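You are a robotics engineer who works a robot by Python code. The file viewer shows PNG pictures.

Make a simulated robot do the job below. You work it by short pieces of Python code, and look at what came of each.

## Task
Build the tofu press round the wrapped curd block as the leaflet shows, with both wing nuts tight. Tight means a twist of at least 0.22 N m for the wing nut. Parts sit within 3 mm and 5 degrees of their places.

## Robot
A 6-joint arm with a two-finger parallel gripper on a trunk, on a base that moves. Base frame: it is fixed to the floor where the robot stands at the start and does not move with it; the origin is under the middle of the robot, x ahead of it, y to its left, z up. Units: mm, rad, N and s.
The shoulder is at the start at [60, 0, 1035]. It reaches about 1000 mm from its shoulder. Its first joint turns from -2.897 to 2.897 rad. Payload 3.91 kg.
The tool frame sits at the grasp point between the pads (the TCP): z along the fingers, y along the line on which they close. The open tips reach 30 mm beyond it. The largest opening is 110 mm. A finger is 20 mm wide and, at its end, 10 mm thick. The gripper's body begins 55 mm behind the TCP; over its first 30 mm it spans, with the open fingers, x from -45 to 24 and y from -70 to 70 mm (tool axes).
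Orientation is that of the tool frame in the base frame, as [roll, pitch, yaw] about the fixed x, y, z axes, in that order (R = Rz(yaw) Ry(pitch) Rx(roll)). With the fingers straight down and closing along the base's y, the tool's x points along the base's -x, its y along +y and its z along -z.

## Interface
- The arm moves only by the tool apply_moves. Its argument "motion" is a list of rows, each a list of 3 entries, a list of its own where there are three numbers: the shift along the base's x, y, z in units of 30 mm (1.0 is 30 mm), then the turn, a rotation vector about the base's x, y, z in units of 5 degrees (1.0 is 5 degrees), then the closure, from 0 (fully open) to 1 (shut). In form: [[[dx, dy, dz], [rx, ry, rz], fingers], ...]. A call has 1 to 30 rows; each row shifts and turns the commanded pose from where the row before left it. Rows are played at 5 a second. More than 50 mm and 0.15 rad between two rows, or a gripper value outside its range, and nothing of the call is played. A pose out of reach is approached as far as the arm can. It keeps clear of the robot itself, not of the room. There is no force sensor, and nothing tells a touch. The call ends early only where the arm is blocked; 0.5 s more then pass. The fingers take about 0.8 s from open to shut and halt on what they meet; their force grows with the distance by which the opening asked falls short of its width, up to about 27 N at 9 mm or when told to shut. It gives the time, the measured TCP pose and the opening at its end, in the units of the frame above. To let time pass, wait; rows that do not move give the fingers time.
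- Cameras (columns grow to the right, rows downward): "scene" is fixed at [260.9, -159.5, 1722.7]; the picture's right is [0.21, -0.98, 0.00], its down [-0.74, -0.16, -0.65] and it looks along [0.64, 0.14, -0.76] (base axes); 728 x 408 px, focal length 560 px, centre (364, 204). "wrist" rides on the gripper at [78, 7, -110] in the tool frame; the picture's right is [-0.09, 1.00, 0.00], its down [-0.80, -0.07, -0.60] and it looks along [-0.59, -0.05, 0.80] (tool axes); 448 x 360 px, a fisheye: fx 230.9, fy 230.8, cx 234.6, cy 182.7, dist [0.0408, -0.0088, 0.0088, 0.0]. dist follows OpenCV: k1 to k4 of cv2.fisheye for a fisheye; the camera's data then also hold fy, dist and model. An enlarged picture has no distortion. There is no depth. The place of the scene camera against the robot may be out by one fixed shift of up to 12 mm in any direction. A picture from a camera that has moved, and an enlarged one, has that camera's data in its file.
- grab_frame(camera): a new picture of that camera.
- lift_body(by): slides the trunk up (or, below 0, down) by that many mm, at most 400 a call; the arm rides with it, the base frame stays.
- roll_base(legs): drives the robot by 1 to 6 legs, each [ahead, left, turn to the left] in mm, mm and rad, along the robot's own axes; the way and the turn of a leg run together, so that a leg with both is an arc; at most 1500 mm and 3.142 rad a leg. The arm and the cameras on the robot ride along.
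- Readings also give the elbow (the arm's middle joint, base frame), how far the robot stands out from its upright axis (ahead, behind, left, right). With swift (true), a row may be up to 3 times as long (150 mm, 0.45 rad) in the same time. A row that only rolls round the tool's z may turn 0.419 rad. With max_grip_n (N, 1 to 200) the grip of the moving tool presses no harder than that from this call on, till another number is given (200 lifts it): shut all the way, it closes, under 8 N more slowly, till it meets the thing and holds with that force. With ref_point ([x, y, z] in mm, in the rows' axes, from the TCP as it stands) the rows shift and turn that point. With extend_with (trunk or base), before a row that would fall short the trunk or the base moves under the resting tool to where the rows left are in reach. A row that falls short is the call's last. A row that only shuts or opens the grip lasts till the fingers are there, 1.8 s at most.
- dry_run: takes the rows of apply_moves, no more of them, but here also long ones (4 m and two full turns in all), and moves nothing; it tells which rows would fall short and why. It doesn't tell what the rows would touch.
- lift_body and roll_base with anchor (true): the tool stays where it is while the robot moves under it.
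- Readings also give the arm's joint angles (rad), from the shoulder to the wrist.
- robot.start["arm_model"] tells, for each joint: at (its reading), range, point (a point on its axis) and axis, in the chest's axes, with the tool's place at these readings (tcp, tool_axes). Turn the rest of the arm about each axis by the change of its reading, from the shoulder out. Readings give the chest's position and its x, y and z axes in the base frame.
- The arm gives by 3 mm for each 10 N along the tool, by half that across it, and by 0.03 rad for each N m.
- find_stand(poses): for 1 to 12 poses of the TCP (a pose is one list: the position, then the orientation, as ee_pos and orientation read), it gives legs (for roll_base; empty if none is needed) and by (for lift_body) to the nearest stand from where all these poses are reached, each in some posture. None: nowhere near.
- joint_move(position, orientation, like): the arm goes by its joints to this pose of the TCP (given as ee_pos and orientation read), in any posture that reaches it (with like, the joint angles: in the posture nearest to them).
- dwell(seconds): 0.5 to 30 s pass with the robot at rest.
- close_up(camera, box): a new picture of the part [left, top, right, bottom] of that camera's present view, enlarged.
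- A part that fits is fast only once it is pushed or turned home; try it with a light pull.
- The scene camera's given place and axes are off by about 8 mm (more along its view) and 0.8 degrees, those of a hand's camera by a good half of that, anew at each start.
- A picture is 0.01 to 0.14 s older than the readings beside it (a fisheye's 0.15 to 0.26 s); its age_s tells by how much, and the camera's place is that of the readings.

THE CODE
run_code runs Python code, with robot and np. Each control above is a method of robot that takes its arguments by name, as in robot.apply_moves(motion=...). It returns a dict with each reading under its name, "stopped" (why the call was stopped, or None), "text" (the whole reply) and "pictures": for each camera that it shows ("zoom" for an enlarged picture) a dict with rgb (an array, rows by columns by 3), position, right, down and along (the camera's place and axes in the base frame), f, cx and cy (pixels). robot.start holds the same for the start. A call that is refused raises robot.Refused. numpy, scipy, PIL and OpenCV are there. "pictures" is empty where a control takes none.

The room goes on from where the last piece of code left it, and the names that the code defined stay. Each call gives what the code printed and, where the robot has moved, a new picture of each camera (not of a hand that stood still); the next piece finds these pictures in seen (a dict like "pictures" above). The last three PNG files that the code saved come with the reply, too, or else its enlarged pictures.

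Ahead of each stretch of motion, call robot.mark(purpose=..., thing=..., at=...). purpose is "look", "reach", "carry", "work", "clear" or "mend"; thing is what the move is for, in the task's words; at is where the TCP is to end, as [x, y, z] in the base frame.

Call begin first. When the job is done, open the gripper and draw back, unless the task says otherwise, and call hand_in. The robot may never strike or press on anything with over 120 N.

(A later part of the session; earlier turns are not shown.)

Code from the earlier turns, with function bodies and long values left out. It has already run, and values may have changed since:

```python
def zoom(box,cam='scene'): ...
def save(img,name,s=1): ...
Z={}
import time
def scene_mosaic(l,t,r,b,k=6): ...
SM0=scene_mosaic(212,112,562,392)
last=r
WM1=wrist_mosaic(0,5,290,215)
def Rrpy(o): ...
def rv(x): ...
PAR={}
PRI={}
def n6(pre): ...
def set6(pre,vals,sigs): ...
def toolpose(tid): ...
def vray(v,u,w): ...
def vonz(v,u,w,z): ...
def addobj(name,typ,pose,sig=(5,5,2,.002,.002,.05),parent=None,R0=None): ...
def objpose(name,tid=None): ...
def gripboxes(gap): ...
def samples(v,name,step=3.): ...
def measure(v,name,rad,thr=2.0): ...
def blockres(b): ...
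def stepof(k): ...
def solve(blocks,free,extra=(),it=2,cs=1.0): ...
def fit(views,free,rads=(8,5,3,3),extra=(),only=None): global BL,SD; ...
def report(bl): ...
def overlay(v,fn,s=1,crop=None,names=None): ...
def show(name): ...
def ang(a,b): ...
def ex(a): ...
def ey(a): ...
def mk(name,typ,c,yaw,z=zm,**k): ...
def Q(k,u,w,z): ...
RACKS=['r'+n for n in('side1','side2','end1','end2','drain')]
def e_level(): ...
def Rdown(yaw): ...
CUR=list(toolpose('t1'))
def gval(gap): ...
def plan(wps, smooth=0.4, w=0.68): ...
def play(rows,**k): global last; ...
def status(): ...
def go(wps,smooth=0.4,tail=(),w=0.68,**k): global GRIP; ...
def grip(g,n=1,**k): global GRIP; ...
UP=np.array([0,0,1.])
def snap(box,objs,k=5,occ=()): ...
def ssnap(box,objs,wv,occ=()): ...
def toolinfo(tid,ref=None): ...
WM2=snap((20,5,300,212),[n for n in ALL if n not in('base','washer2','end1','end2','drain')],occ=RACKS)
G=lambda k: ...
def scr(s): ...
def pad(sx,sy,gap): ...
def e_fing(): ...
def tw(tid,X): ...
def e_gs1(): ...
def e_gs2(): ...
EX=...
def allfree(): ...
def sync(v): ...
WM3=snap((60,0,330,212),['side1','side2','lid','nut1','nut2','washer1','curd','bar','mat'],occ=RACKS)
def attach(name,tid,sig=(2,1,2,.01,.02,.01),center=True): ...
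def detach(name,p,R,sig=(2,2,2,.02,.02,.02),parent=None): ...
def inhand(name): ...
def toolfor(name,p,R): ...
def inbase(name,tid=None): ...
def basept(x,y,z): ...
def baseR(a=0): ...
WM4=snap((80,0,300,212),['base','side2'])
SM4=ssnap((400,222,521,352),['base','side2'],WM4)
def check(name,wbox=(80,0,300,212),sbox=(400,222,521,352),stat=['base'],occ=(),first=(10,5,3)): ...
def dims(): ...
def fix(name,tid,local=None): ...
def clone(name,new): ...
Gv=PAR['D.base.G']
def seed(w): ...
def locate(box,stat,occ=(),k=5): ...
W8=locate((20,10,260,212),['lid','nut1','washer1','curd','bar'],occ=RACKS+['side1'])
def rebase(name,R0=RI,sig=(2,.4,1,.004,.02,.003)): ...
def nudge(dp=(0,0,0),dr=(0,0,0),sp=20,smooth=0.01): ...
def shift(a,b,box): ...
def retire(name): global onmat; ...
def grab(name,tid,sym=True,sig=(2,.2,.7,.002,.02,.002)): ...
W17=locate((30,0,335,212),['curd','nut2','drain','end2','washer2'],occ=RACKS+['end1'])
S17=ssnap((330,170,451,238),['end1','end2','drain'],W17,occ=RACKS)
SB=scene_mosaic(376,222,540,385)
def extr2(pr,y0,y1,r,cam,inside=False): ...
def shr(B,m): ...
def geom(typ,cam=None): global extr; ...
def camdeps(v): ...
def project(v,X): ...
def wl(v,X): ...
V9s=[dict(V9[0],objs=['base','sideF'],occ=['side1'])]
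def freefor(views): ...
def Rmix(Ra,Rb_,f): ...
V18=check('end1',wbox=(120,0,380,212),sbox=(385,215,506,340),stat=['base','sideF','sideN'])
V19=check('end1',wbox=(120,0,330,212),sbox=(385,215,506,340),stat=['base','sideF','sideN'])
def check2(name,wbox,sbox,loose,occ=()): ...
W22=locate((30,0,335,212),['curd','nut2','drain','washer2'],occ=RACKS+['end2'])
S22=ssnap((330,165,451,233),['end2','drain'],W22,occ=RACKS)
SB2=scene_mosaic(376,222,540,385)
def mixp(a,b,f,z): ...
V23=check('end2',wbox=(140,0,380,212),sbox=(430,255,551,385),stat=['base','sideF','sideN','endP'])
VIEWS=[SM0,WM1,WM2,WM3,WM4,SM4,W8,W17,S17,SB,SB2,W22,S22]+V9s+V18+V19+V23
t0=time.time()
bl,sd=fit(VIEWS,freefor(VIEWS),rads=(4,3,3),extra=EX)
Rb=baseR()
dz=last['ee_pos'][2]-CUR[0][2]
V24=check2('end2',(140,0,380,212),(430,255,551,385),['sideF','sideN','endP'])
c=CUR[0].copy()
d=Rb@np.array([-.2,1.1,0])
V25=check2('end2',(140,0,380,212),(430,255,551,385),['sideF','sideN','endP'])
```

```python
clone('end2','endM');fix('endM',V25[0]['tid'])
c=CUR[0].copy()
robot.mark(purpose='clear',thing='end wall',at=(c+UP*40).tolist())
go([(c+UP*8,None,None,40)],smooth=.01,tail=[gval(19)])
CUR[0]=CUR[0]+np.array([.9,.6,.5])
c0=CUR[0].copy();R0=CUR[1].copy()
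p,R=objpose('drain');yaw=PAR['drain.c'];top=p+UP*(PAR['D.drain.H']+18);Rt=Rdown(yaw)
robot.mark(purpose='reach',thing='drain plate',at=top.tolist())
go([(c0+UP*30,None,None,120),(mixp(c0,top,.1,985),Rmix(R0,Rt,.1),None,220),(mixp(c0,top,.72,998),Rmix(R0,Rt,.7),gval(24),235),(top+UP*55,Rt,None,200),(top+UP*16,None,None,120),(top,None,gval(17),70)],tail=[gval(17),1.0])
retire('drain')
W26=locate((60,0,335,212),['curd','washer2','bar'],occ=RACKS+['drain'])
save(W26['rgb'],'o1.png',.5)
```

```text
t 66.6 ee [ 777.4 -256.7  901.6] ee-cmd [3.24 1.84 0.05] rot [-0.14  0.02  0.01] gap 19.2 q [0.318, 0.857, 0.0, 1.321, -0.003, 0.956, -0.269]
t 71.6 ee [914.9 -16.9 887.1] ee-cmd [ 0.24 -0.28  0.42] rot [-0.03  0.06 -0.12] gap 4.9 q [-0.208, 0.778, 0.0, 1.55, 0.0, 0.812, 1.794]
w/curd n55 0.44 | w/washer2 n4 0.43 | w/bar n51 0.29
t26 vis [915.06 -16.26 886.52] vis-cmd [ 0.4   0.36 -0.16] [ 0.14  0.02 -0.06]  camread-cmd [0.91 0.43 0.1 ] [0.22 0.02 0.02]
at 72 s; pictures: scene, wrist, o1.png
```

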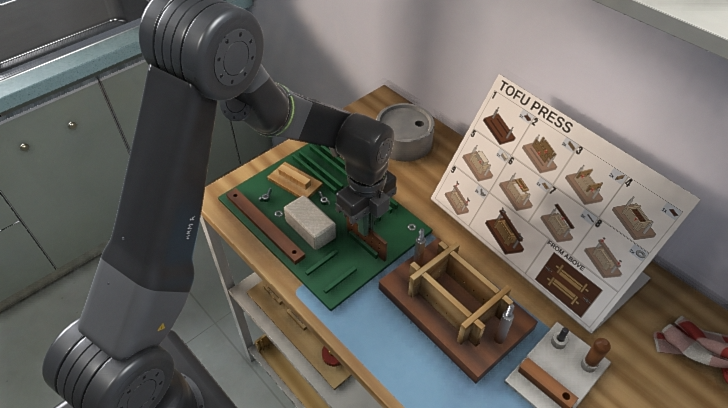

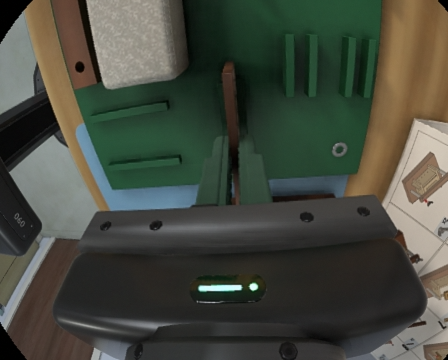

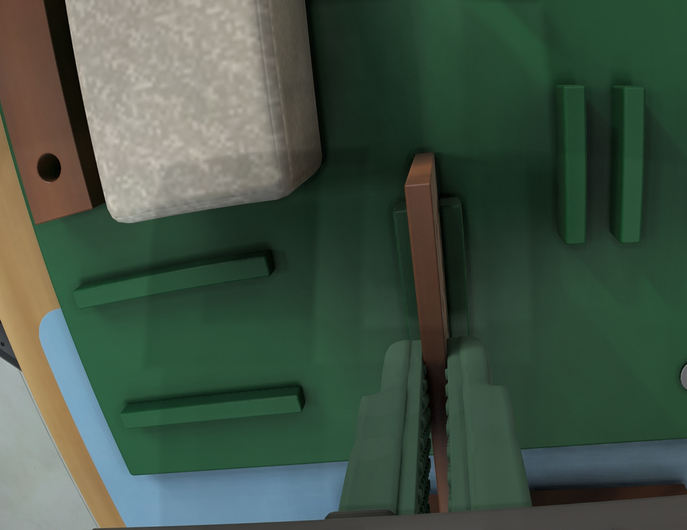

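```python
grab('drain',W26['tid']);W26['objs'].append('drain');W26['occ']=RACKS
S26=ssnap((330,200,451,268),['drain'],W26,occ=RACKS)
fit([W26,S26],n6('drain')+n6(W26['tid']),rads=(8,5,3,3));report(BL);show('drain');toolinfo(W26['tid'])
BOX=['sideF','sideN','endP','endM']
def boxfit():
    v=scene_mosaic(376,222,540,385);v['objs']=['base']+BOX
    for n,y in(('sideF',-Gv),('sideN',Gv)): set6(n,[0,y-.4,-6,0,0,0],[1,.6,.1,.002,.0005,.005])
    for n,xx in(('endP',62),('endM',-61.5)): set6(n,[xx,-.7,0,0,0,np.pi/2],[1,1,.1,.002,.0005,.005])
    fit([v],sum([n6(n) for n in BOX],[]),rads=(5,3,3));report(BL)
    for n in BOX: show(n)
    return v
SB3=boxfit()
yA=PAR['sideF.y']+5;xC=(PAR['endP.x']+PAR['endM.x'])/2
al=np.radians(63)
Rpl=baseR(-.001)@Rrpy([-(np.pi/2-al),0,0]);print(Rb.T@Rpl[:,2])
def platepose(s,gap=0.6,zz=0.6): return basept(xC,yA+3*np.sin(al)+gap+s*np.cos(al),3*np.cos(al)+zz+s*np.sin(al))
pe,Re=toolfor('drain',platepose(70),Rpl);pf,_=toolfor('drain',platepose(0),Rpl)
c0=CUR[0].copy();R0=CUR[1].copy()
wp=[(c0+UP*20,None,None,70),(c0+UP*85,None,None,170),(mixp(c0,pe,.2,1032),Rmix(R0,Re,.25),None,220),(mixp(c0,pe,.8,1026),Rmix(R0,Re,.9),None,220),(pe+UP*25,Re,None,150),(pe,None,None,70)]
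rows,_,S=plan(wp+[(pf,None,None,100)]);print(len(rows),robot.dry_run(motion=rows[:30])['text'],pe,pf)
# least distance of the plate's lower edge to the near stud along the way
pl,Rl=inhand('drain');pb,_=objpose('base');m=1e9
for s_ in S:
    Rt=rv(s_[3:6])@CUR[1];E=np.array([Rb.T@(s_[:3]+Rt@(pl+Rl@[x_,0,0])-pb) for x_ in np.linspace(-55,55,23)])
    m=min(m,np.min(np.hypot(np.maximum(np.hypot(E[:,0]-101.7,E[:,1])-4,0),np.maximum(E[:,2]-112,0))))
print('stud clearance',m)
save(SB3['rgb'],'o1.png',.5)
```

```text
w/curd n55 0.50 | w/washer2 n4 0.35 | w/bar n51 0.30 | w/drain n55 0.46 | s/drain n74 0.41
drain [-1.09  0.16 76.35] [-0.18  0.24  0.06]
t26 vis [915.06 -16.34 886.56] vis-cmd [ 0.39  0.28 -0.11] [ 0.16  0.   -0.08]  camread-cmd [0.91 0.43 0.1 ] [0.22 0.02 0.02]
s/base n432 0.31 | s/sideF n136 0.11 | s/sideN n176 0.21 | s/endP n143 0.17 | s/endM n146 0.09
sideF [  0.57 -36.19  -6.  ] [-0.01 -0.   -0.16]
sideN [ 0.56 35.51 -5.99] [ 0.02 -0.   -0.04]
endP [62.11 -0.75  0.  ] [ 0.05  0.   90.04]
endM [-60.92   0.03  -0.01] [-0.01 -0.   90.1 ]
[0.   0.45 0.89]
18 every row is in reach [ 782.4  -185.08  963.08] [ 807.94 -203.94  900.69]
stud clearance 12.08781126831346
at 72 s; pictures: scene, wrist, o1.png
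```

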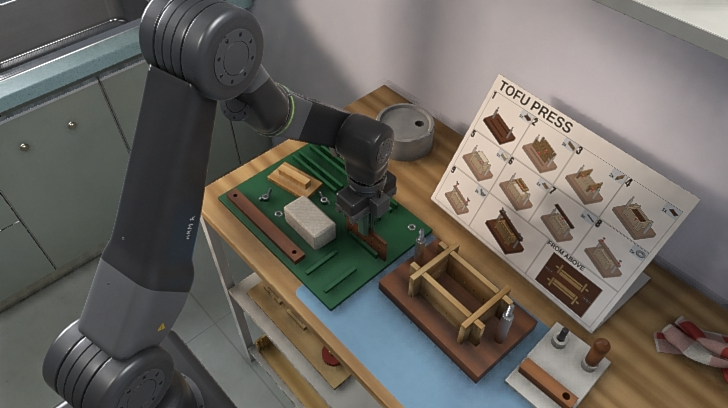

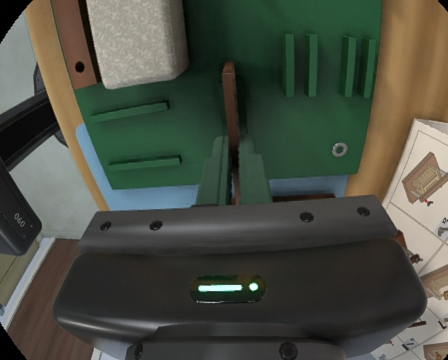

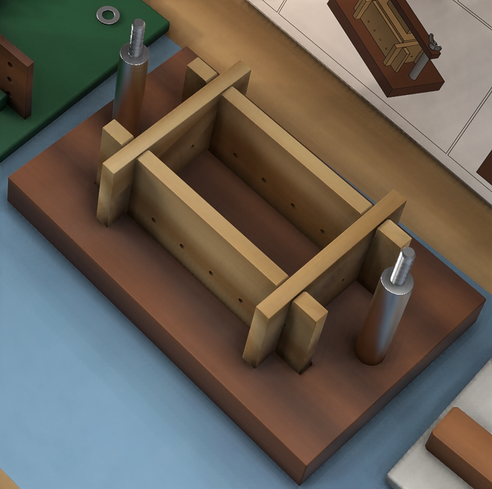

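```python
CUR[0]=CUR[0]+np.array([.2,.15,0])
robot.mark(purpose='carry',thing='drain plate',at=pf.tolist())
go(wp,tail=[1,1])
V27=check('drain',wbox=(110,0,360,212),sbox=(400,235,521,360),stat=['base']+BOX)
print('target',Rb.T@(platepose(70)-pb))
overlay(V27[1],'o1.png',.8);overlay(V27[0],'o2.png',.7)
```

```text
t 74.9 ee [ 781.1 -186.2  962.7] ee-cmd [-1.3  -1.12 -0.38] rot [0.24 0.35 0.32] gap 4.9 q [0.267, 0.557, 0.0, 1.707, 0.241, 0.436, 1.155]
w/base n106 0.39 | w/sideF n101 0.18 | w/sideN n116 0.39 | w/endP n133 0.27 | w/endM n66 0.51 | w/drain n69 0.48 | s/base n202 0.41 | s/sideF n71 0.11 | s/sideN n100 0.28 | s/endP n32 0.10 | s/endM n147 0.15 | s/drain n51 0.32
t27 vis [ 782.23 -186.    962.93] vis-cmd [-0.17 -0.92 -0.14] [0.27 0.24 0.32]  camread-cmd [ 0.97 -1.8  -1.25] [0.2  0.27 0.34]
drain [-0.7   0.02 76.63] [-0.05 -0.06 -0.1 ]
in base (array([ 0.43,  3.87, 63.67]), array([-26.55,  -0.41,   0.25]))
target [ 0.59  3.84 64.33]
at 75 s; pictures: scene, wrist, o1.png, o2.png
```

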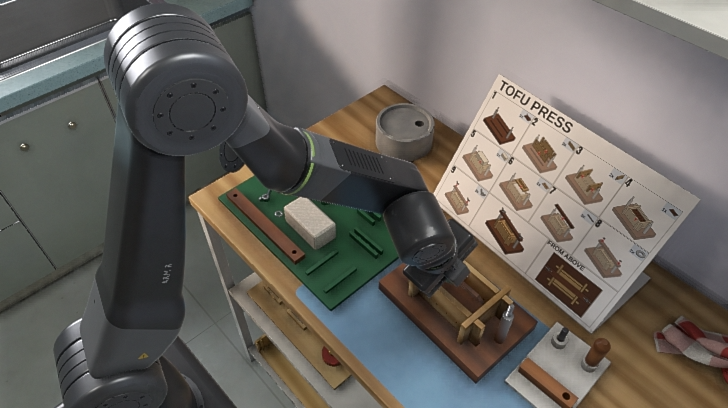

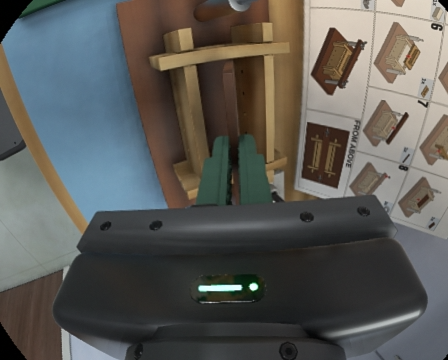

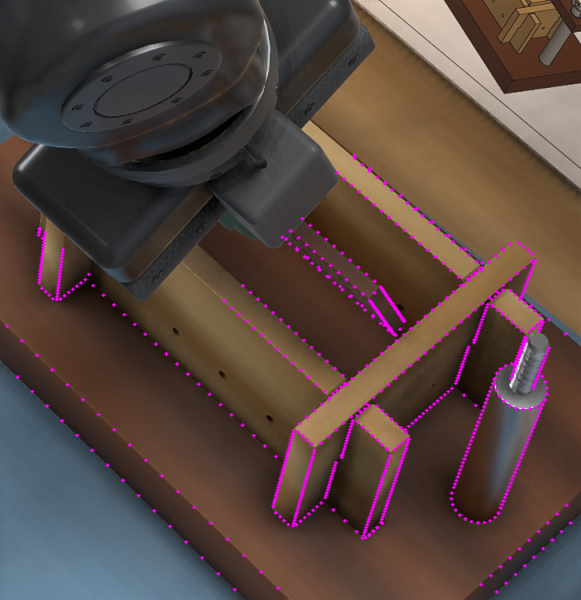

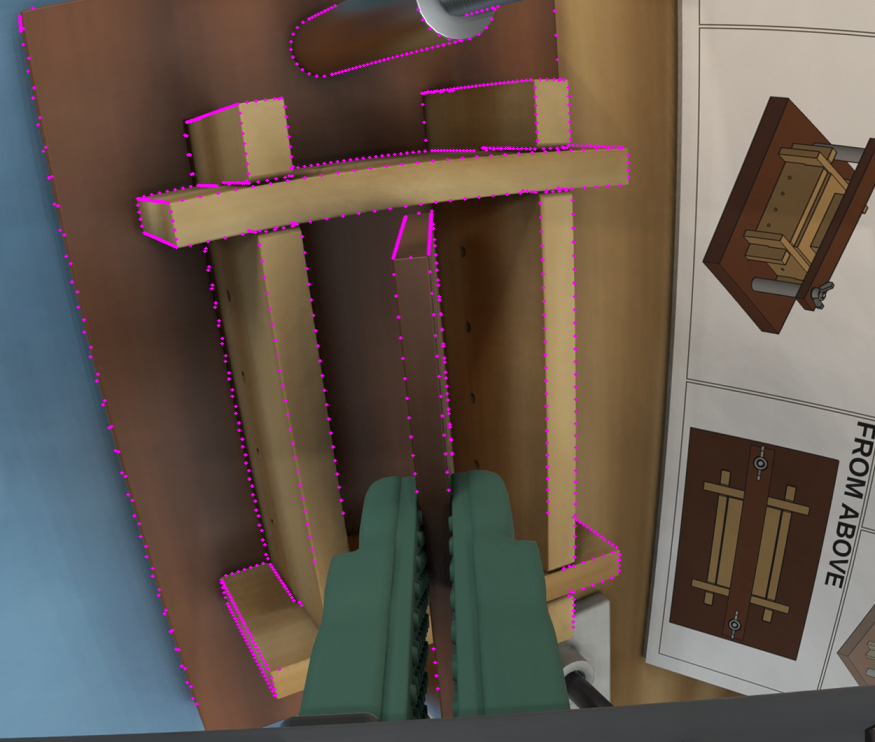

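```python
CUR[1]=rv(np.radians([.12,.12,.15]))@CUR[1]
p27,_=toolpose(V27[0]['tid']);CUR[0]=CUR[0]+.5*(p27-CUR[0])
p1,Re=toolfor('drain',platepose(59),Rpl);p2,_=toolfor('drain',platepose(8),Rpl);p3,_=toolfor('drain',platepose(1.0),Rpl)
go([(p1,Re,None,25)],smooth=.2)
if (np.array(last['ee_pos'])-CUR[0])@Rpl[:,2]<3:
    go([(p2,None,None,70),(p3,None,None,25)],smooth=.2,tail=[1])
V28=check('drain',wbox=(110,0,360,212),sbox=(400,235,521,360),stat=['base']+BOX)
print('target',Rb.T@(platepose(0)-pb))
overlay(V28[0],'o2.png',.8)
```

```text
t 76.1 ee [ 787.3 -189.   953.6] ee-cmd [ 1.   -1.06  0.09] rot [ 0.05  0.09 -0.32] gap 4.9 q [0.26, 0.578, 0.0, 1.709, 0.23, 0.403, 1.175]
t 77.9 ee [ 807.5 -204.3  902.1] ee-cmd [ 0.03 -0.73  0.29] rot [-0.05 -0.34 -0.27] gap 4.9 q [0.253, 0.721, 0.0, 1.655, 0.3, 0.309, 1.107]
w/base n63 0.52 | w/sideF n99 0.19 | w/sideN n108 0.34 | w/endP n118 0.37 | w/endM n11 0.12 | w/drain n52 0.48 | s/base n190 0.40 | s/sideF n58 0.13 | s/sideN n93 0.36 | s/endP n33 0.06 | s/endM n147 0.14 | s/drain n28 0.33
t28 vis [ 806.37 -203.89  901.82] vis-cmd [-1.09 -0.33  0.01] [ 0.1  -0.35 -0.15]  camread-cmd [-0.9  -1.05 -1.08] [-0.09 -0.3  -0.22]
drain [-1.26  0.09 76.28] [-0.04  0.37  0.11]
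in base (array([ -0.62, -26.92,   3.33]), array([-27.23,   0.2 ,  -0.22]))
target [  0.59 -27.91   1.95]
at 78 s; pictures: scene, wrist, o2.png
```

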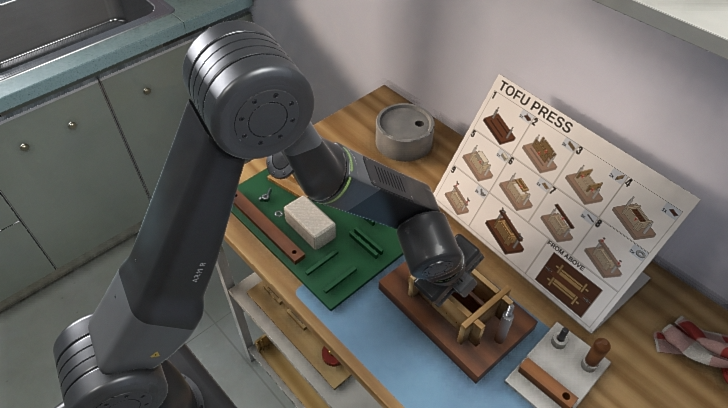

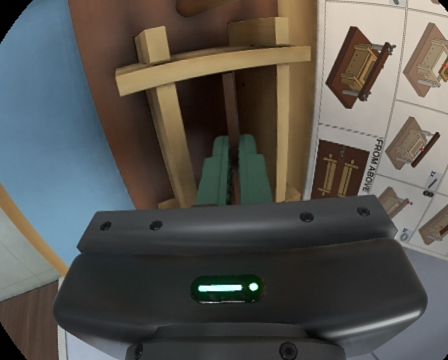

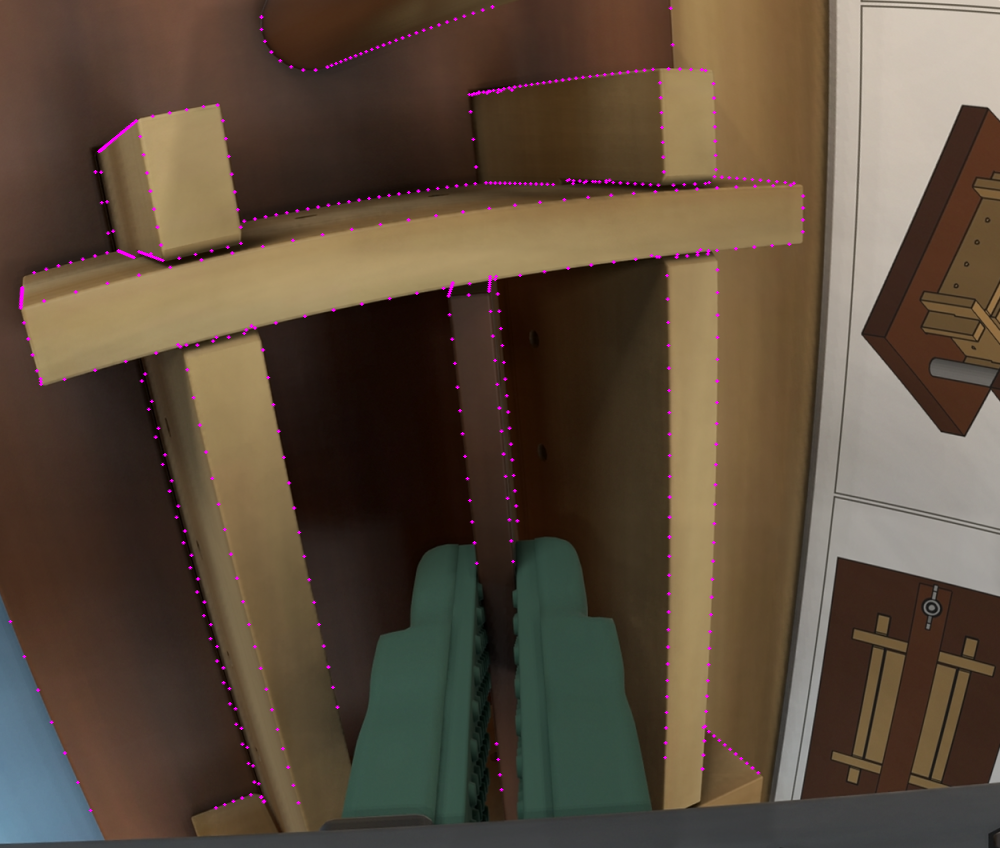

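```python
c=CUR[0].copy();d=Rb@np.array([.8,-1.0,-1.5])
go([(c+d,None,None,8)],smooth=.01,tail=[1])
c=CUR[0].copy();ax=Rpl[:,2]
robot.mark(purpose='clear',thing='drain plate',at=(c+ax*60).tolist())
grip(gval(12))
go([(c+ax*18,None,None,30),(c+ax*45+UP*20,None,None,120)],smooth=.3)
W29=snap((110,0,360,212),['base']+BOX);seed(W29);fit([W29],n6(W29['tid']),rads=(18,10,5,3));toolinfo(W29['tid'])
save(np.clip((W29['rgb']/255.)**.6*255,0,255),'o1.png',.7)
```

```text
t 78.6 ee [ 809.1 -204.5  900.1] ee-cmd [ 0.36 -0.98 -0.21] rot [-0.21 -0.36 -0.27] gap 4.9 q [0.251, 0.724, 0.0, 1.655, 0.298, 0.305, 1.108]
t 79.4 ee [ 809.5 -204.5  900.1] ee-cmd [ 0.76 -0.98 -0.21] rot [-0.15 -0.27 -0.27] gap 12.0 q [0.25, 0.724, 0.0, 1.653, 0.295, 0.307, 1.114]
t 81.3 ee [ 791.3 -191.2  958.6] ee-cmd [-1.03  0.16 -1.81] rot [-0.15 -0.27 -0.27] gap 12.0 q [0.257, 0.574, 0.0, 1.696, 0.229, 0.41, 1.18]
t29 vis [ 791.31 -191.17  958.51] vis-cmd [-1.01  0.19 -1.9 ] [-0.01 -0.22 -0.22]  camread-cmd [-1.31  0.86 -0.27] [-0.02 -0.27 -0.21]
at 81 s; pictures: scene, wrist, o1.png
```

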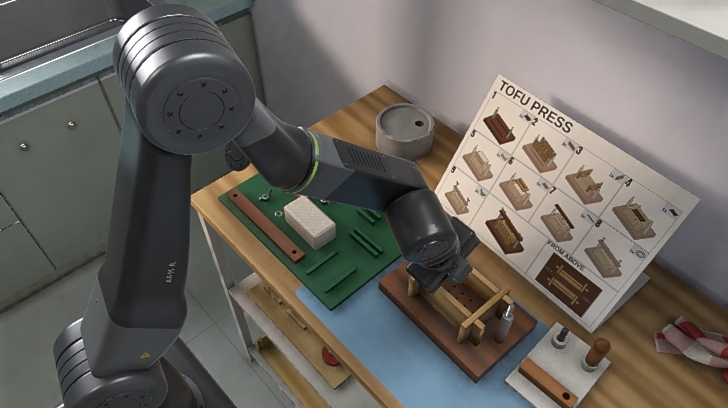

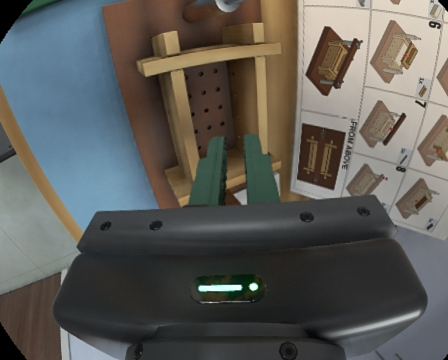

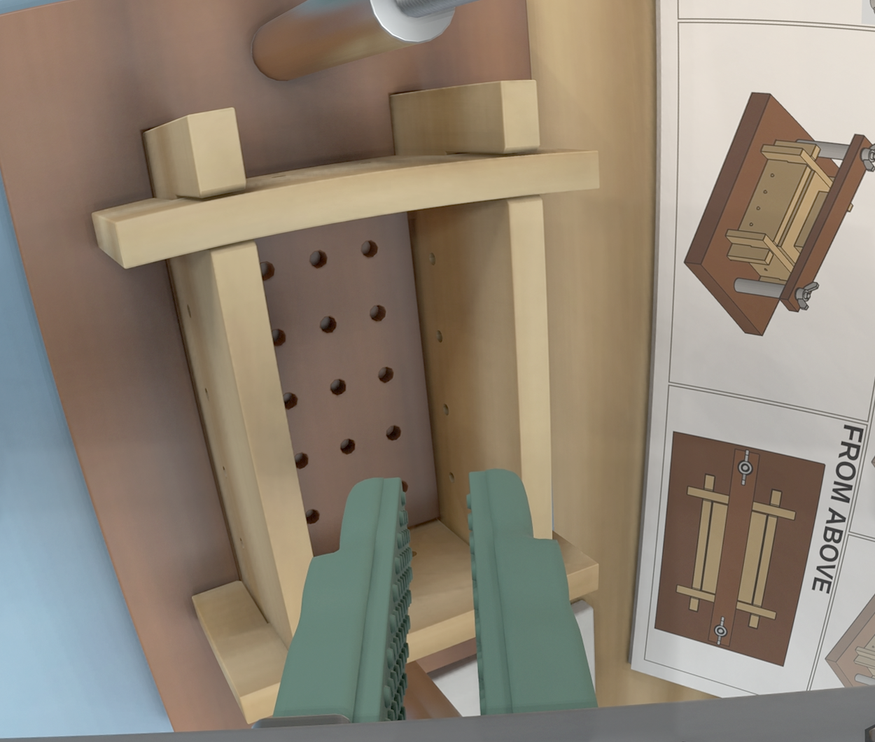

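```python
p0,R0_=objpose('drain_0');vb=dict(Z['b'],cam='scene')
H=[]
for u,w in [(487,466),(539,511),(592,556),(646,602),(701,650),(488,505),(539,549),(592,594),(645,641),(700,688)]:
    o,d=vray(vb,u/2,w/2);ol=R0_.T@(o-p0);dl=R0_.T@d;H.append(ol+dl*(3-ol[1])/dl[1])
H=np.array(H);print(H[:,[0,2]].T)
dx=abs(np.polyfit(np.arange(5),H[:5,0],1)[0]);dy=H[:5,2].mean()-H[5:,2].mean();print(dx,dy)
pix=np.array([(369,248),(318,259),(377,313),(328,325),(385,374),(338,387),(290,400),(393,433),(348,446),(301,460),(312,517)])/.7
ij=np.array([(2,-1),(2,0),(1,-1),(1,0),(0,-1),(0,0),(0,1),(-1,-1),(-1,0),(-1,1),(-2,1)])
print(np.array([Rb.T@(vonz(W29,*q,pb[2]+6)-pb) for q in pix]).T)
sz=dict(zoom([430,270,500,325]),cam='scene');save(np.clip((sz['rgb']/255.)**.6*255,0,255),'o1.png');SZ29=sz
```

```text
[[ 39.67  19.87   0.03 -19.83 -39.73  39.66  20.03  -0.02 -19.75 -39.86]
 [ 46.02  45.71  45.75  45.74  45.26  30.02  29.91  30.09  29.44  29.51]]
19.85086907961586 15.900930029372468
[[ 41.36  41.02  21.28  20.96   1.56   1.21   1.12 -18.57 -18.7  -18.81 -39.07]
 [-15.89   0.02 -15.93  -0.11 -16.12  -0.35  15.17 -16.38  -0.7   15.14  15.04]
 [  6.     6.     6.     6.     6.     6.     6.     6.     6.     6.     6.  ]]
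at 81 s; pictures: o1.png
```

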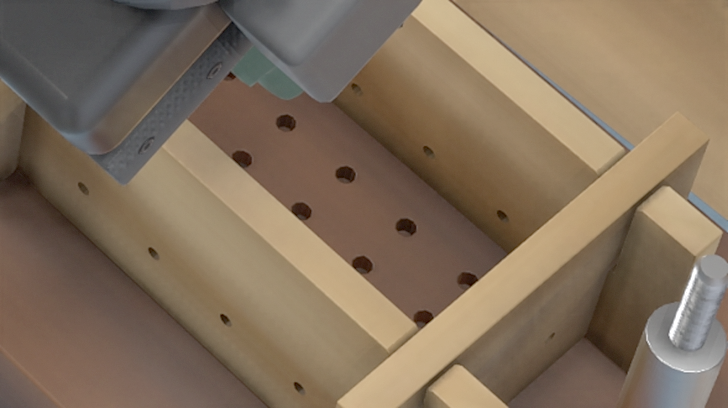

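```python
addobj('drainB','drain',[1.2,-.35+PAR['D.drain.H']/2,3,np.pi/2,0,0],parent='base')
CUR[0]=CUR[0]+np.array([-.7,0,-.7]);CUR[1]=rv(np.radians([0,-.2,-.15]))@CUR[1]
c0=CUR[0].copy();R0=CUR[1].copy()
p,R=objpose('curd');yaw=PAR['curd.c'];top=p+UP*(PAR['D.curd.H']-10.5+30);Rt=Rdown(yaw)
robot.mark(purpose='reach',thing='curd block',at=top.tolist())
go([(mixp(c0,top,.1,995),Rmix(R0,Rt,.2),gval(25),200),(mixp(c0,top,.5,998),Rmix(R0,Rt,.7),gval(60),235),(top+UP*50,Rt,gval(72),220),(top+UP*16,None,None,120),(top,None,gval(68),70)],tail=[gval(68)])
W30=locate((20,0,400,212),['bar','lid','nut1','nut2','washer1','curd'],k=4)
print(Rrpy([0,0,yaw]).T@(toolpose(W30['tid'])[0]-p))
save(W30['rgb'],'o1.png',.5)
```

```text
t 84.5 ee [928.5 104.7 877.9] ee-cmd [1.33 1.6  0.71] rot [-0.18 -0.05 -0.13] gap 68.0 q [-0.461, 0.749, 0.0, 1.663, -0.003, 0.726, 2.08]
w/bar n44 0.27 | w/lid n51 1.35 | w/nut2 n62 0.48 | w/washer1 n48 0.22 | w/curd n88 0.27
t30 vis [927.58 103.29 877.23] vis-cmd [0.41 0.19 0.04] [ 0.01 -0.14 -0.22]  camread-cmd [ 0.16  2.03 -1.12] [ 0.02 -0.02 -0.15]
[ 0.4  -0.22 67.2 ]
at 85 s; pictures: scene, wrist, o1.png
```

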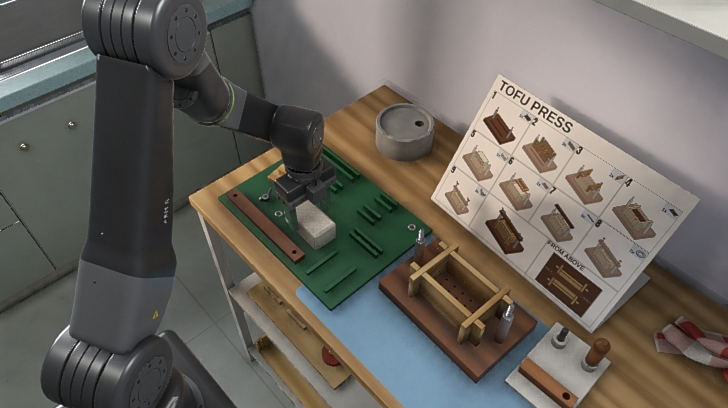

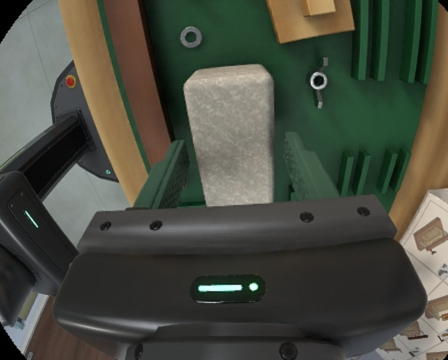

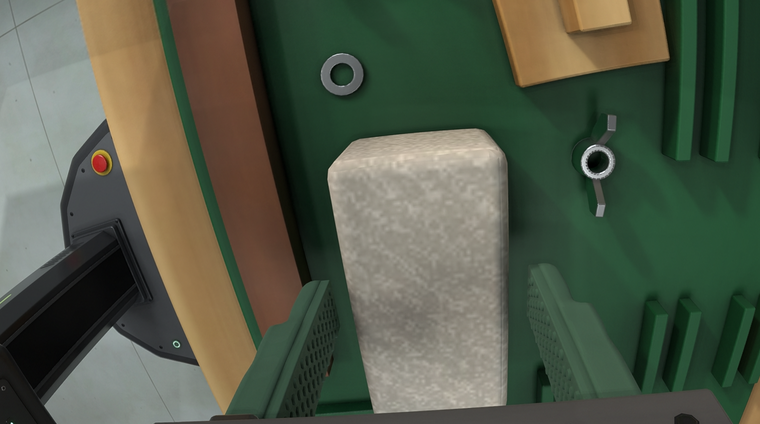

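```python
NZ30=[dict(zoom([290,52,350,112],'wrist'),cam='wrist',tid=W30['tid']),dict(zoom([161,7,221,67],'wrist'),cam='wrist',tid=W30['tid'])]
grip(1.0,max_grip_n=12)
retire('curd');grab('curd',W30['tid'],sig=(1,.4,.7,.003,.02,.003))
pt,Rt=toolfor('curd',basept(xC,-.35,63),baseR(-.001))
c0=CUR[0].copy();R0=CUR[1].copy()
robot.mark(purpose='carry',thing='curd block',at=(pt-UP*39).tolist())
if 50<last['finger_gap']<57:
    go([(c0+UP*15,None,None,60),(c0+UP*75,None,None,160),(mixp(c0,pt,.3,1030),Rmix(R0,Rt,.3),None,200),(mixp(c0,pt,.9,1032),Rt,None,200),(pt+UP*35,Rt,None,140),(pt+UP*12,None,None,100),(pt,None,None,50)],smooth=.5,tail=[1])
    V31=check('curd',wbox=(110,0,360,212),sbox=(400,235,521,360),stat=['base']+BOX)
    overlay(V31[1],'o1.png',.7);overlay(V31[0],'o2.png',.6)
```

```text
t 86.0 ee [928.7 103.3 877.1] ee-cmd [ 1.53  0.2  -0.09] rot [-0.01  0.19  0.27] gap 54.8 q [-0.461, 0.749, 0.0, 1.66, -0.003, 0.735, 2.072]
t 90.2 ee [ 815.2 -208.2  959.8] ee-cmd [ 1.92  0.26 -1.07] rot [-0.3   0.11  0.37] gap 54.8 q [0.209, 0.742, 0.0, 1.339, -0.002, 1.058, 1.412]
w/base n98 0.49 | w/sideF n72 0.34 | w/sideN n74 0.36 | w/endP n110 0.45 | w/endM n8 0.36 | w/curd n73 0.29 | s/base n279 0.34 | s/sideF n43 0.82 | s/sideN n177 0.57 | s/endP n83 1.51 | s/endM n147 0.14 | s/curd n75 0.81
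t31 vis [ 815.17 -209.2   960.16] vis-cmd [ 1.89 -0.74 -0.71] [-0.06  0.16  0.26]  camread-cmd [-0.33 -0.96  0.08] [-0.07  0.16  0.19]
curd [ 0.01 -0.   68.32] [ 0.01 -0.1  -0.02]
in base (array([ 1.47, -2.04, 61.17]), array([ 0.14, -0.09,  0.12]))
at 90 s; pictures: scene, wrist, o1.png, o2.png
```

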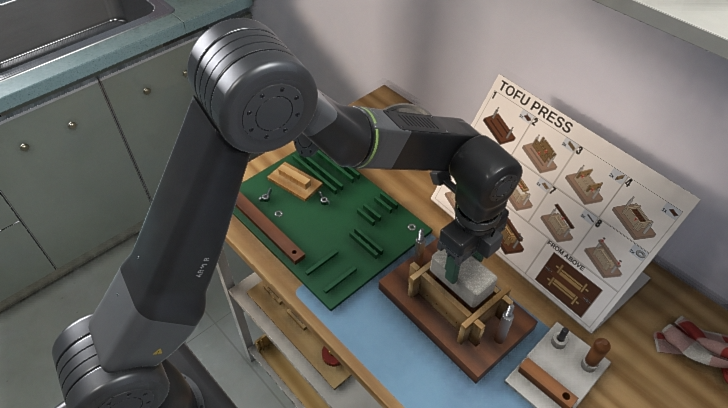

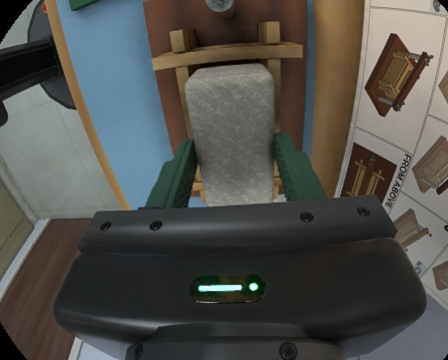

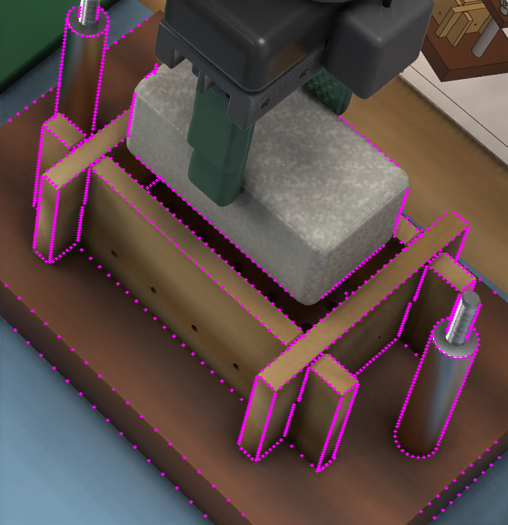

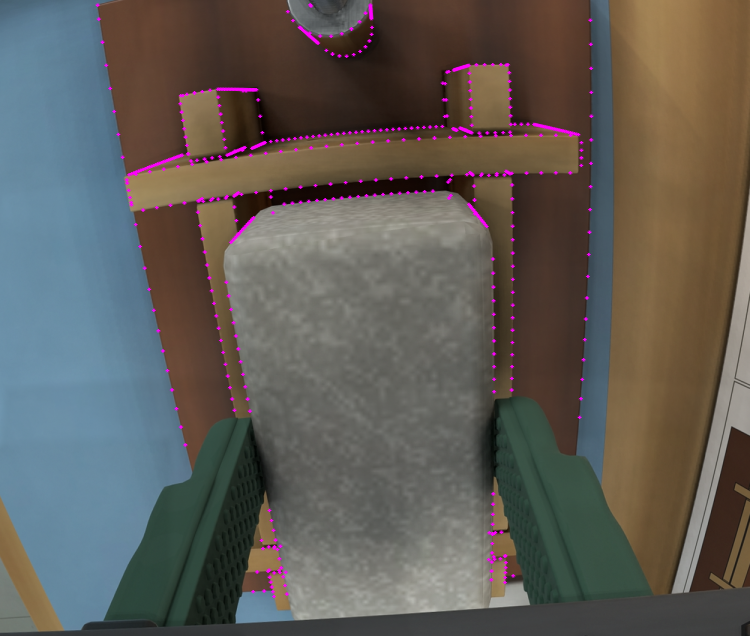

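```python
c=CUR[0].copy();d=Rb@np.array([-.9,1.6,0])
go([(c+d-UP*4,rv([0,0,np.radians(-.12)])@CUR[1],None,20),(c+d-UP*32,None,None,60),(c+d-UP*39,None,None,25)],smooth=.2,tail=[1])
V32=check('curd',wbox=(110,0,360,212),sbox=(400,235,521,360),stat=['base']+BOX)
print('tips',toolpose(V32[0]['tid'])[0][2]-30-pb[2])
save(V32[1]['rgb'],'o1.png',.6)
```

```text
t 91.7 ee [ 812.6 -208.1  922.4] ee-cmd [1.15 0.13 0.53] rot [-0.21  0.13 -0.08] gap 54.8 q [0.211, 0.796, 0.0, 1.372, -0.002, 0.972, 1.417]
w/base n84 0.79 | w/sideF n91 0.46 | w/sideN n83 0.37 | w/endP n124 0.36 | w/endM n2 0.70 | w/curd n73 0.18 | s/base n283 0.36 | s/sideF n56 0.73 | s/sideN n167 0.61 | s/endP n83 1.49 | s/endM n147 0.13 | s/curd n24 0.52
t32 vis [ 812.26 -208.7   922.4 ] vis-cmd [ 0.81 -0.47  0.54] [ 0.08  0.16 -0.09]  camread-cmd [-1.13 -0.53 -0.21] [ 0.01  0.16 -0.12]
curd [ 0.06  0.03 68.42] [-0.03 -0.27  0.03]
in base (array([ 0.32,  0.63, 23.31]), array([ 0.18, -0.36, -0.3 ]))
tips 61.73317978931334
at 92 s; pictures: scene, wrist, o1.png
```

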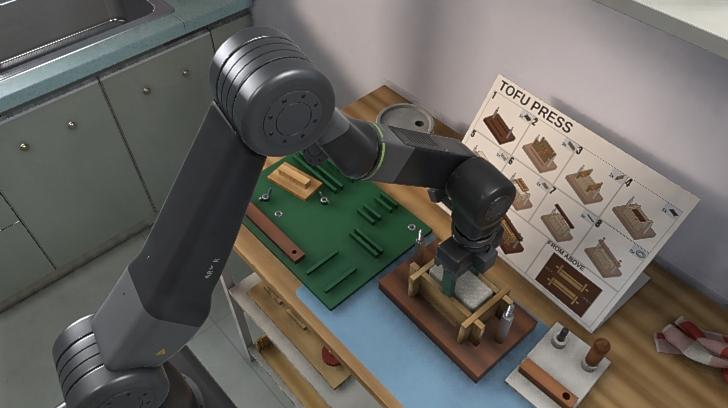

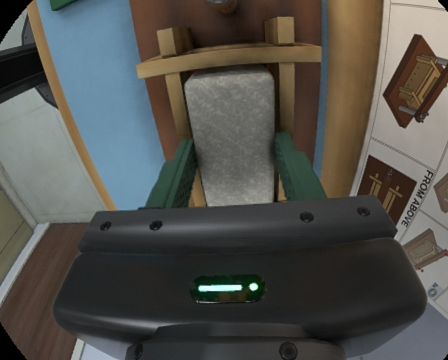

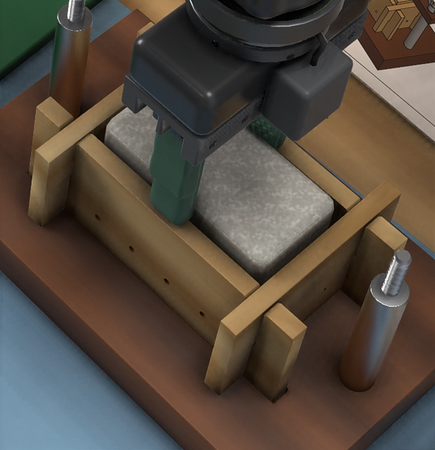

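```python
c=CUR[0].copy()
go([(c+Rb@np.array([0,-.35,-1.5]),None,None,10)],smooth=.01,tail=[1])
robot.mark(purpose='clear',thing='curd block',at=(c+UP*40).tolist())
grip(gval(62))
CUR[0]=CUR[0]+np.array([.7,-.2,0])
c0=CUR[0].copy();R0=CUR[1].copy()
p,R=objpose('lid');yaw=PAR['lid.c'];top=p+UP*(PAR['D.lid.H']+3.5+30);Rt=Rdown(yaw)
robot.mark(purpose='reach',thing='lid',at=top.tolist())
go([(c0+UP*25,None,None,150),(mixp(c0,top,.06,992),None,None,220),(mixp(c0,top,.42,995),Rmix(R0,Rt,.4),gval(45),235),(top+UP*60,Rt,gval(34),235),(top+UP*18,None,None,130),(top,None,gval(30),70)],tail=[gval(30)],max_grip_n=200)
grip(1.0)
retire('lid')
W33=locate((20,0,400,212),['bar','nut1','nut2','washer1'],occ=['lid'],k=4)
grab('lid',W33['tid'],sig=(1,.3,.7,.003,.01,.003));W33['objs'].append('lid');W33['occ']=[]
fit([W33],n6('lid')+n6(W33['tid']),rads=(8,5,3));report(BL);show('lid');toolinfo(W33['tid'])
SB4=boxfit();addobj('curdB','curd',[0.3,.2,6,0,0,0],sig=(2,2,1,.005,.005,.03),parent='base');SB4['objs'].append('curdB')
fit([SB4],n6('curdB'),rads=(6,4,3),only=['curdB']);report(BL);show('curdB')
overlay(SB4,'o1.png',.8)
```

```text
t 92.7 ee [ 813.  -208.1  922. ] ee-cmd [1.26 0.34 1.63] rot [-0.21  0.13 -0.08] gap 54.8 q [0.211, 0.798, 0.0, 1.372, -0.002, 0.97, 1.417]
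t 93.8 ee [ 814.6 -207.5  920.1] ee-cmd [ 2.86  0.94 -0.27] rot [-0.17  0.1  -0.08] gap 65.9 q [0.211, 0.799, 0.0, 1.37, 0.0, 0.972, 1.415]
t 98.4 ee [1047.4  175.4  853. ] ee-cmd [ 0.92  0.9  -0.06] rot [ 0.02 -0.11  0.12] gap 29.9 q [-0.609, 0.946, 0.0, 1.319, 0.0, 0.874, 2.004]
t 99.1 ee [1047.6  175.4  853.1] ee-cmd [1.12 0.9  0.04] rot [-0.04 -0.08  0.12] gap 17.0 q [-0.609, 0.946, 0.0, 1.318, -0.002, 0.876, 2.004]
w/bar n86 0.35 | w/nut1 n60 1.09 | w/washer1 n48 0.11
t33 vis [1046.36  174.2   853.  ] vis-cmd [-0.11 -0.3  -0.06] [0.13 0.16 0.22]  camread-cmd [ 0.12  0.39 -0.72] [0.08 0.05 0.13]
w/bar n86 0.35 | w/nut1 n60 1.08 | w/washer1 n48 0.11 | w/lid n113 0.33
lid [ 0.34 -0.07 42.74] [-0.03 -0.1  -0.13]
t33 vis [1046.37  174.2   853.  ] vis-cmd [-0.11 -0.3  -0.06] [0.13 0.16 0.23]  camread-cmd [ 0.12  0.39 -0.72] [0.08 0.05 0.13]
s/base n427 0.30 | s/sideF n137 0.10 | s/sideN n179 0.17 | s/endP n143 0.13 | s/endM n148 0.11
sideF [  0.45 -36.46  -5.99] [-0.   -0.   -0.02]
sideN [ 0.38 35.46 -5.99] [ 0.03 -0.01 -0.02]
endP [62.06 -0.82 -0.  ] [ 0.   -0.   90.05]
endM [-61.03  -0.77  -0.  ] [-0.01 -0.   90.06]
s/curdB n42 0.05
curdB [ 0.42 -0.02  6.  ] [-0.01 -0.   -0.21]
at 99 s; pictures: scene, wrist, o1.png
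```

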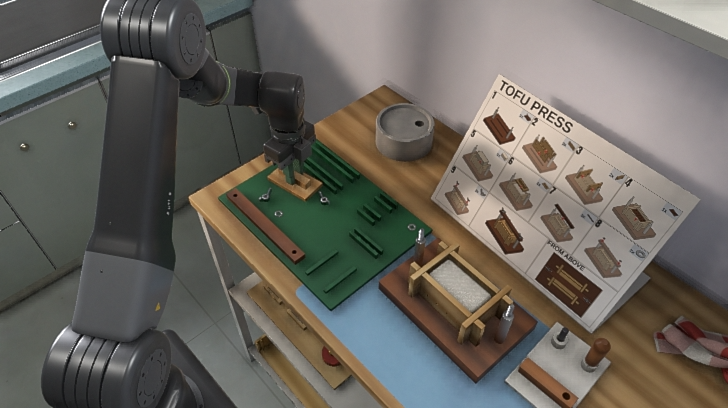

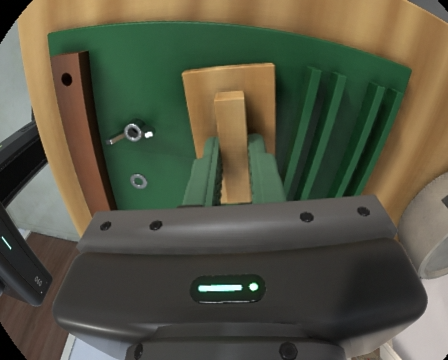

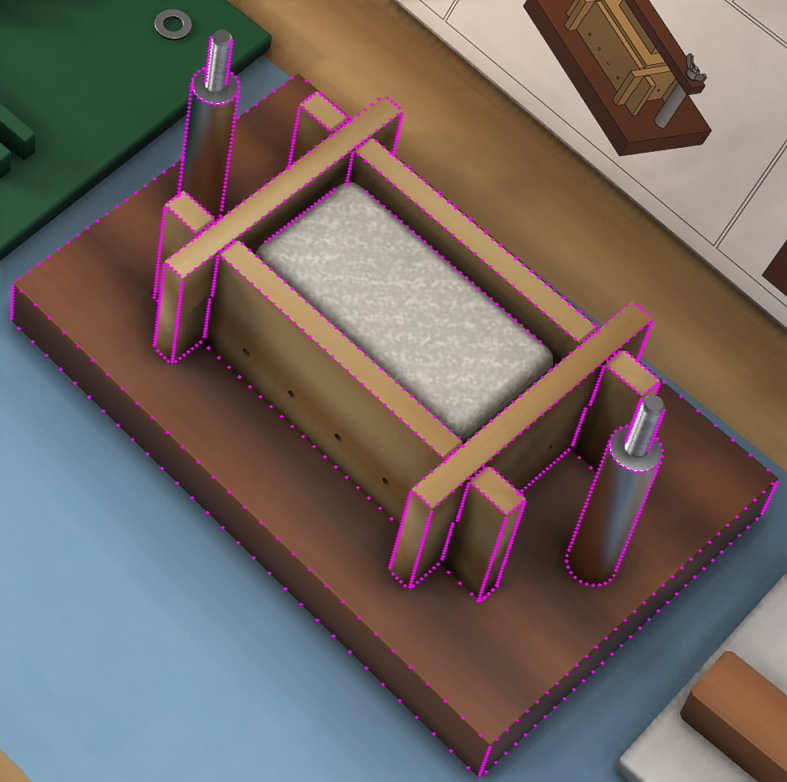

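```python
NZ33=[dict(zoom([102,102,162,162],'wrist'),cam='wrist',tid=W33['tid']),dict(zoom([109,151,169,211],'wrist'),cam='wrist',tid=W33['tid'])]
pt,Rt=toolfor('lid',basept(.5,-.5,62.5),baseR())
c0=CUR[0].copy();R0=CUR[1].copy()
robot.mark(purpose='carry',thing='lid',at=(pt-UP*9).tolist())
go([(c0+UP*15,None,None,70),(mixp(c0,pt,.05,925),None,None,190),(mixp(c0,pt,.45,1000),Rmix(R0,Rt,.5),None,235),(mixp(c0,pt,.93,1004),Rt,None,220),(pt+UP*35,Rt,None,140),(pt+UP*12,None,None,100),(pt,None,None,50)],smooth=.4,tail=[1])
V34=check('lid',wbox=(110,0,360,212),sbox=(400,235,521,360),stat=['base']+BOX)
save(V34[1]['rgb'],'o1.png',.5);save(np.hstack([q['rgb'] for q in NZ30+NZ33]),'o2.png',.9)
```

```text
t 103.6 ee [ 813.6 -208.8  935.6] ee-cmd [ 0.48  0.42 -0.31] rot [-0.39  0.36 -0.05] gap 17.0 q [0.208, 0.775, 0.0, 1.36, -0.012, 1.005, 1.419]
w/base n106 0.35 | w/sideF n79 0.61 | w/sideN n88 0.61 | w/endP n132 0.44 | w/endM n45 0.42 | w/lid n112 0.49 | s/base n283 0.34 | s/sideF n51 0.15 | s/sideN n178 0.28 | s/endP n81 0.18 | s/endM n147 0.14 | s/lid n172 1.18
t34 vis [ 813.62 -210.27  937.14] vis-cmd [ 0.5  -1.05  1.23] [-0.22  0.39  0.03]  camread-cmd [ 0.04  0.82 -0.01] [-0.15  0.33 -0.01]
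lid [ 0.62 -0.01 42.79] [-0.05 -0.5  -0.26]
in base (array([-0.07, -1.45, 63.67]), array([ 0.13,  0.01, -0.11]))
at 104 s; pictures: scene, wrist, o1.png, o2.png
```

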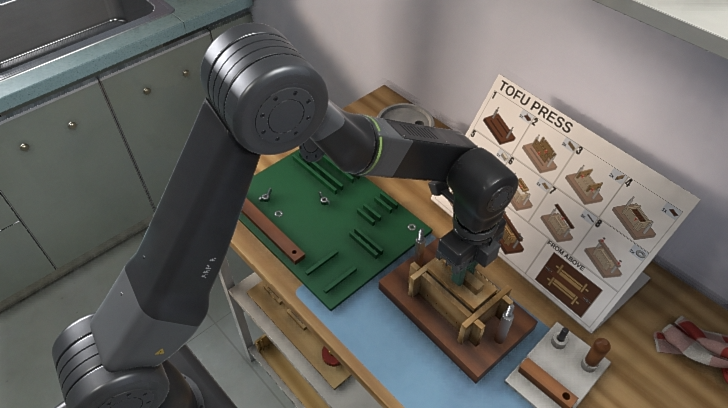

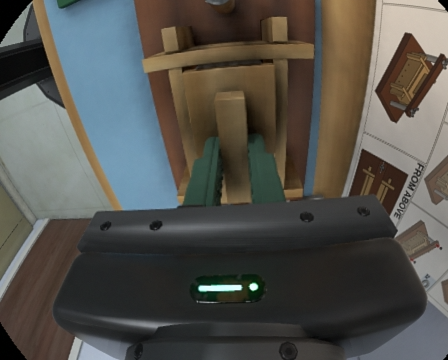

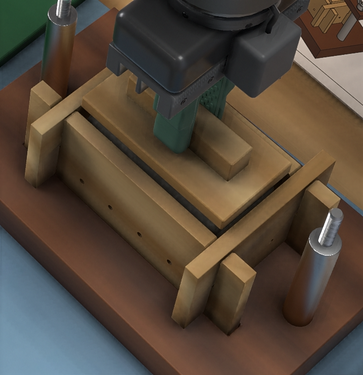

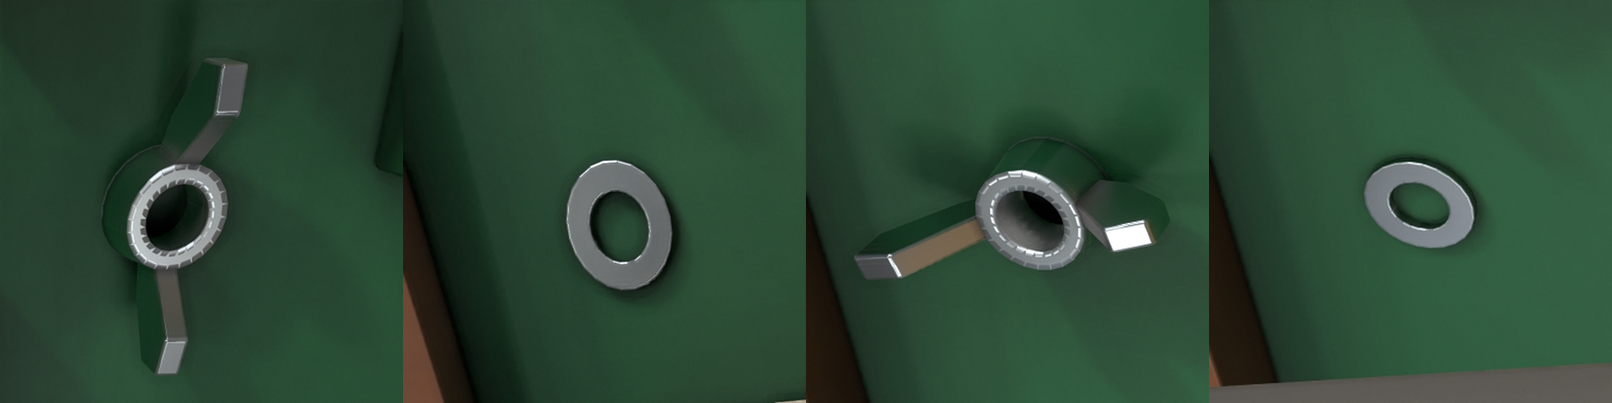

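```python
c=CUR[0].copy();d=Rb@np.array([.4,.7,0])
go([(c+d-UP*2,None,None,10),(c+d-UP*11,None,None,20)],smooth=.2,tail=[1])
V35=check('lid',wbox=(110,0,360,212),sbox=(400,235,521,360),stat=['base']+BOX)
overlay(V35[1],'o1.png',.8)
```

```text
t 104.9 ee [ 812.8 -208.8  926.2] ee-cmd [ 0.01 -0.32  1.29] rot [ 0.01 -0.16  0.12] gap 17.0 q [0.213, 0.789, 0.0, 1.367, 0.0, 0.983, 1.407]
w/base n105 0.36 | w/sideF n95 0.57 | w/sideN n84 0.45 | w/endP n131 0.48 | w/endM n35 0.62 | w/lid n113 0.89 | s/base n284 0.36 | s/sideF n63 0.15 | s/sideN n178 0.24 | s/endP n78 0.17 | s/endM n148 0.15 | s/lid n137 0.85
t35 vis [ 813.47 -208.53  927.4 ] vis-cmd [ 0.68 -0.05  2.49] [ 0.2  -0.06  0.09]  camread-cmd [ 0.09 -1.54  2.45] [ 0.13 -0.17  0.16]
lid [ 0.29  0.18 43.47] [-0.02 -0.95  0.08]
in base (array([ 1.36, -0.58, 53.26]), array([ 0.06, -1.04,  0.3 ]))
at 105 s; pictures: scene, wrist, o1.png
```

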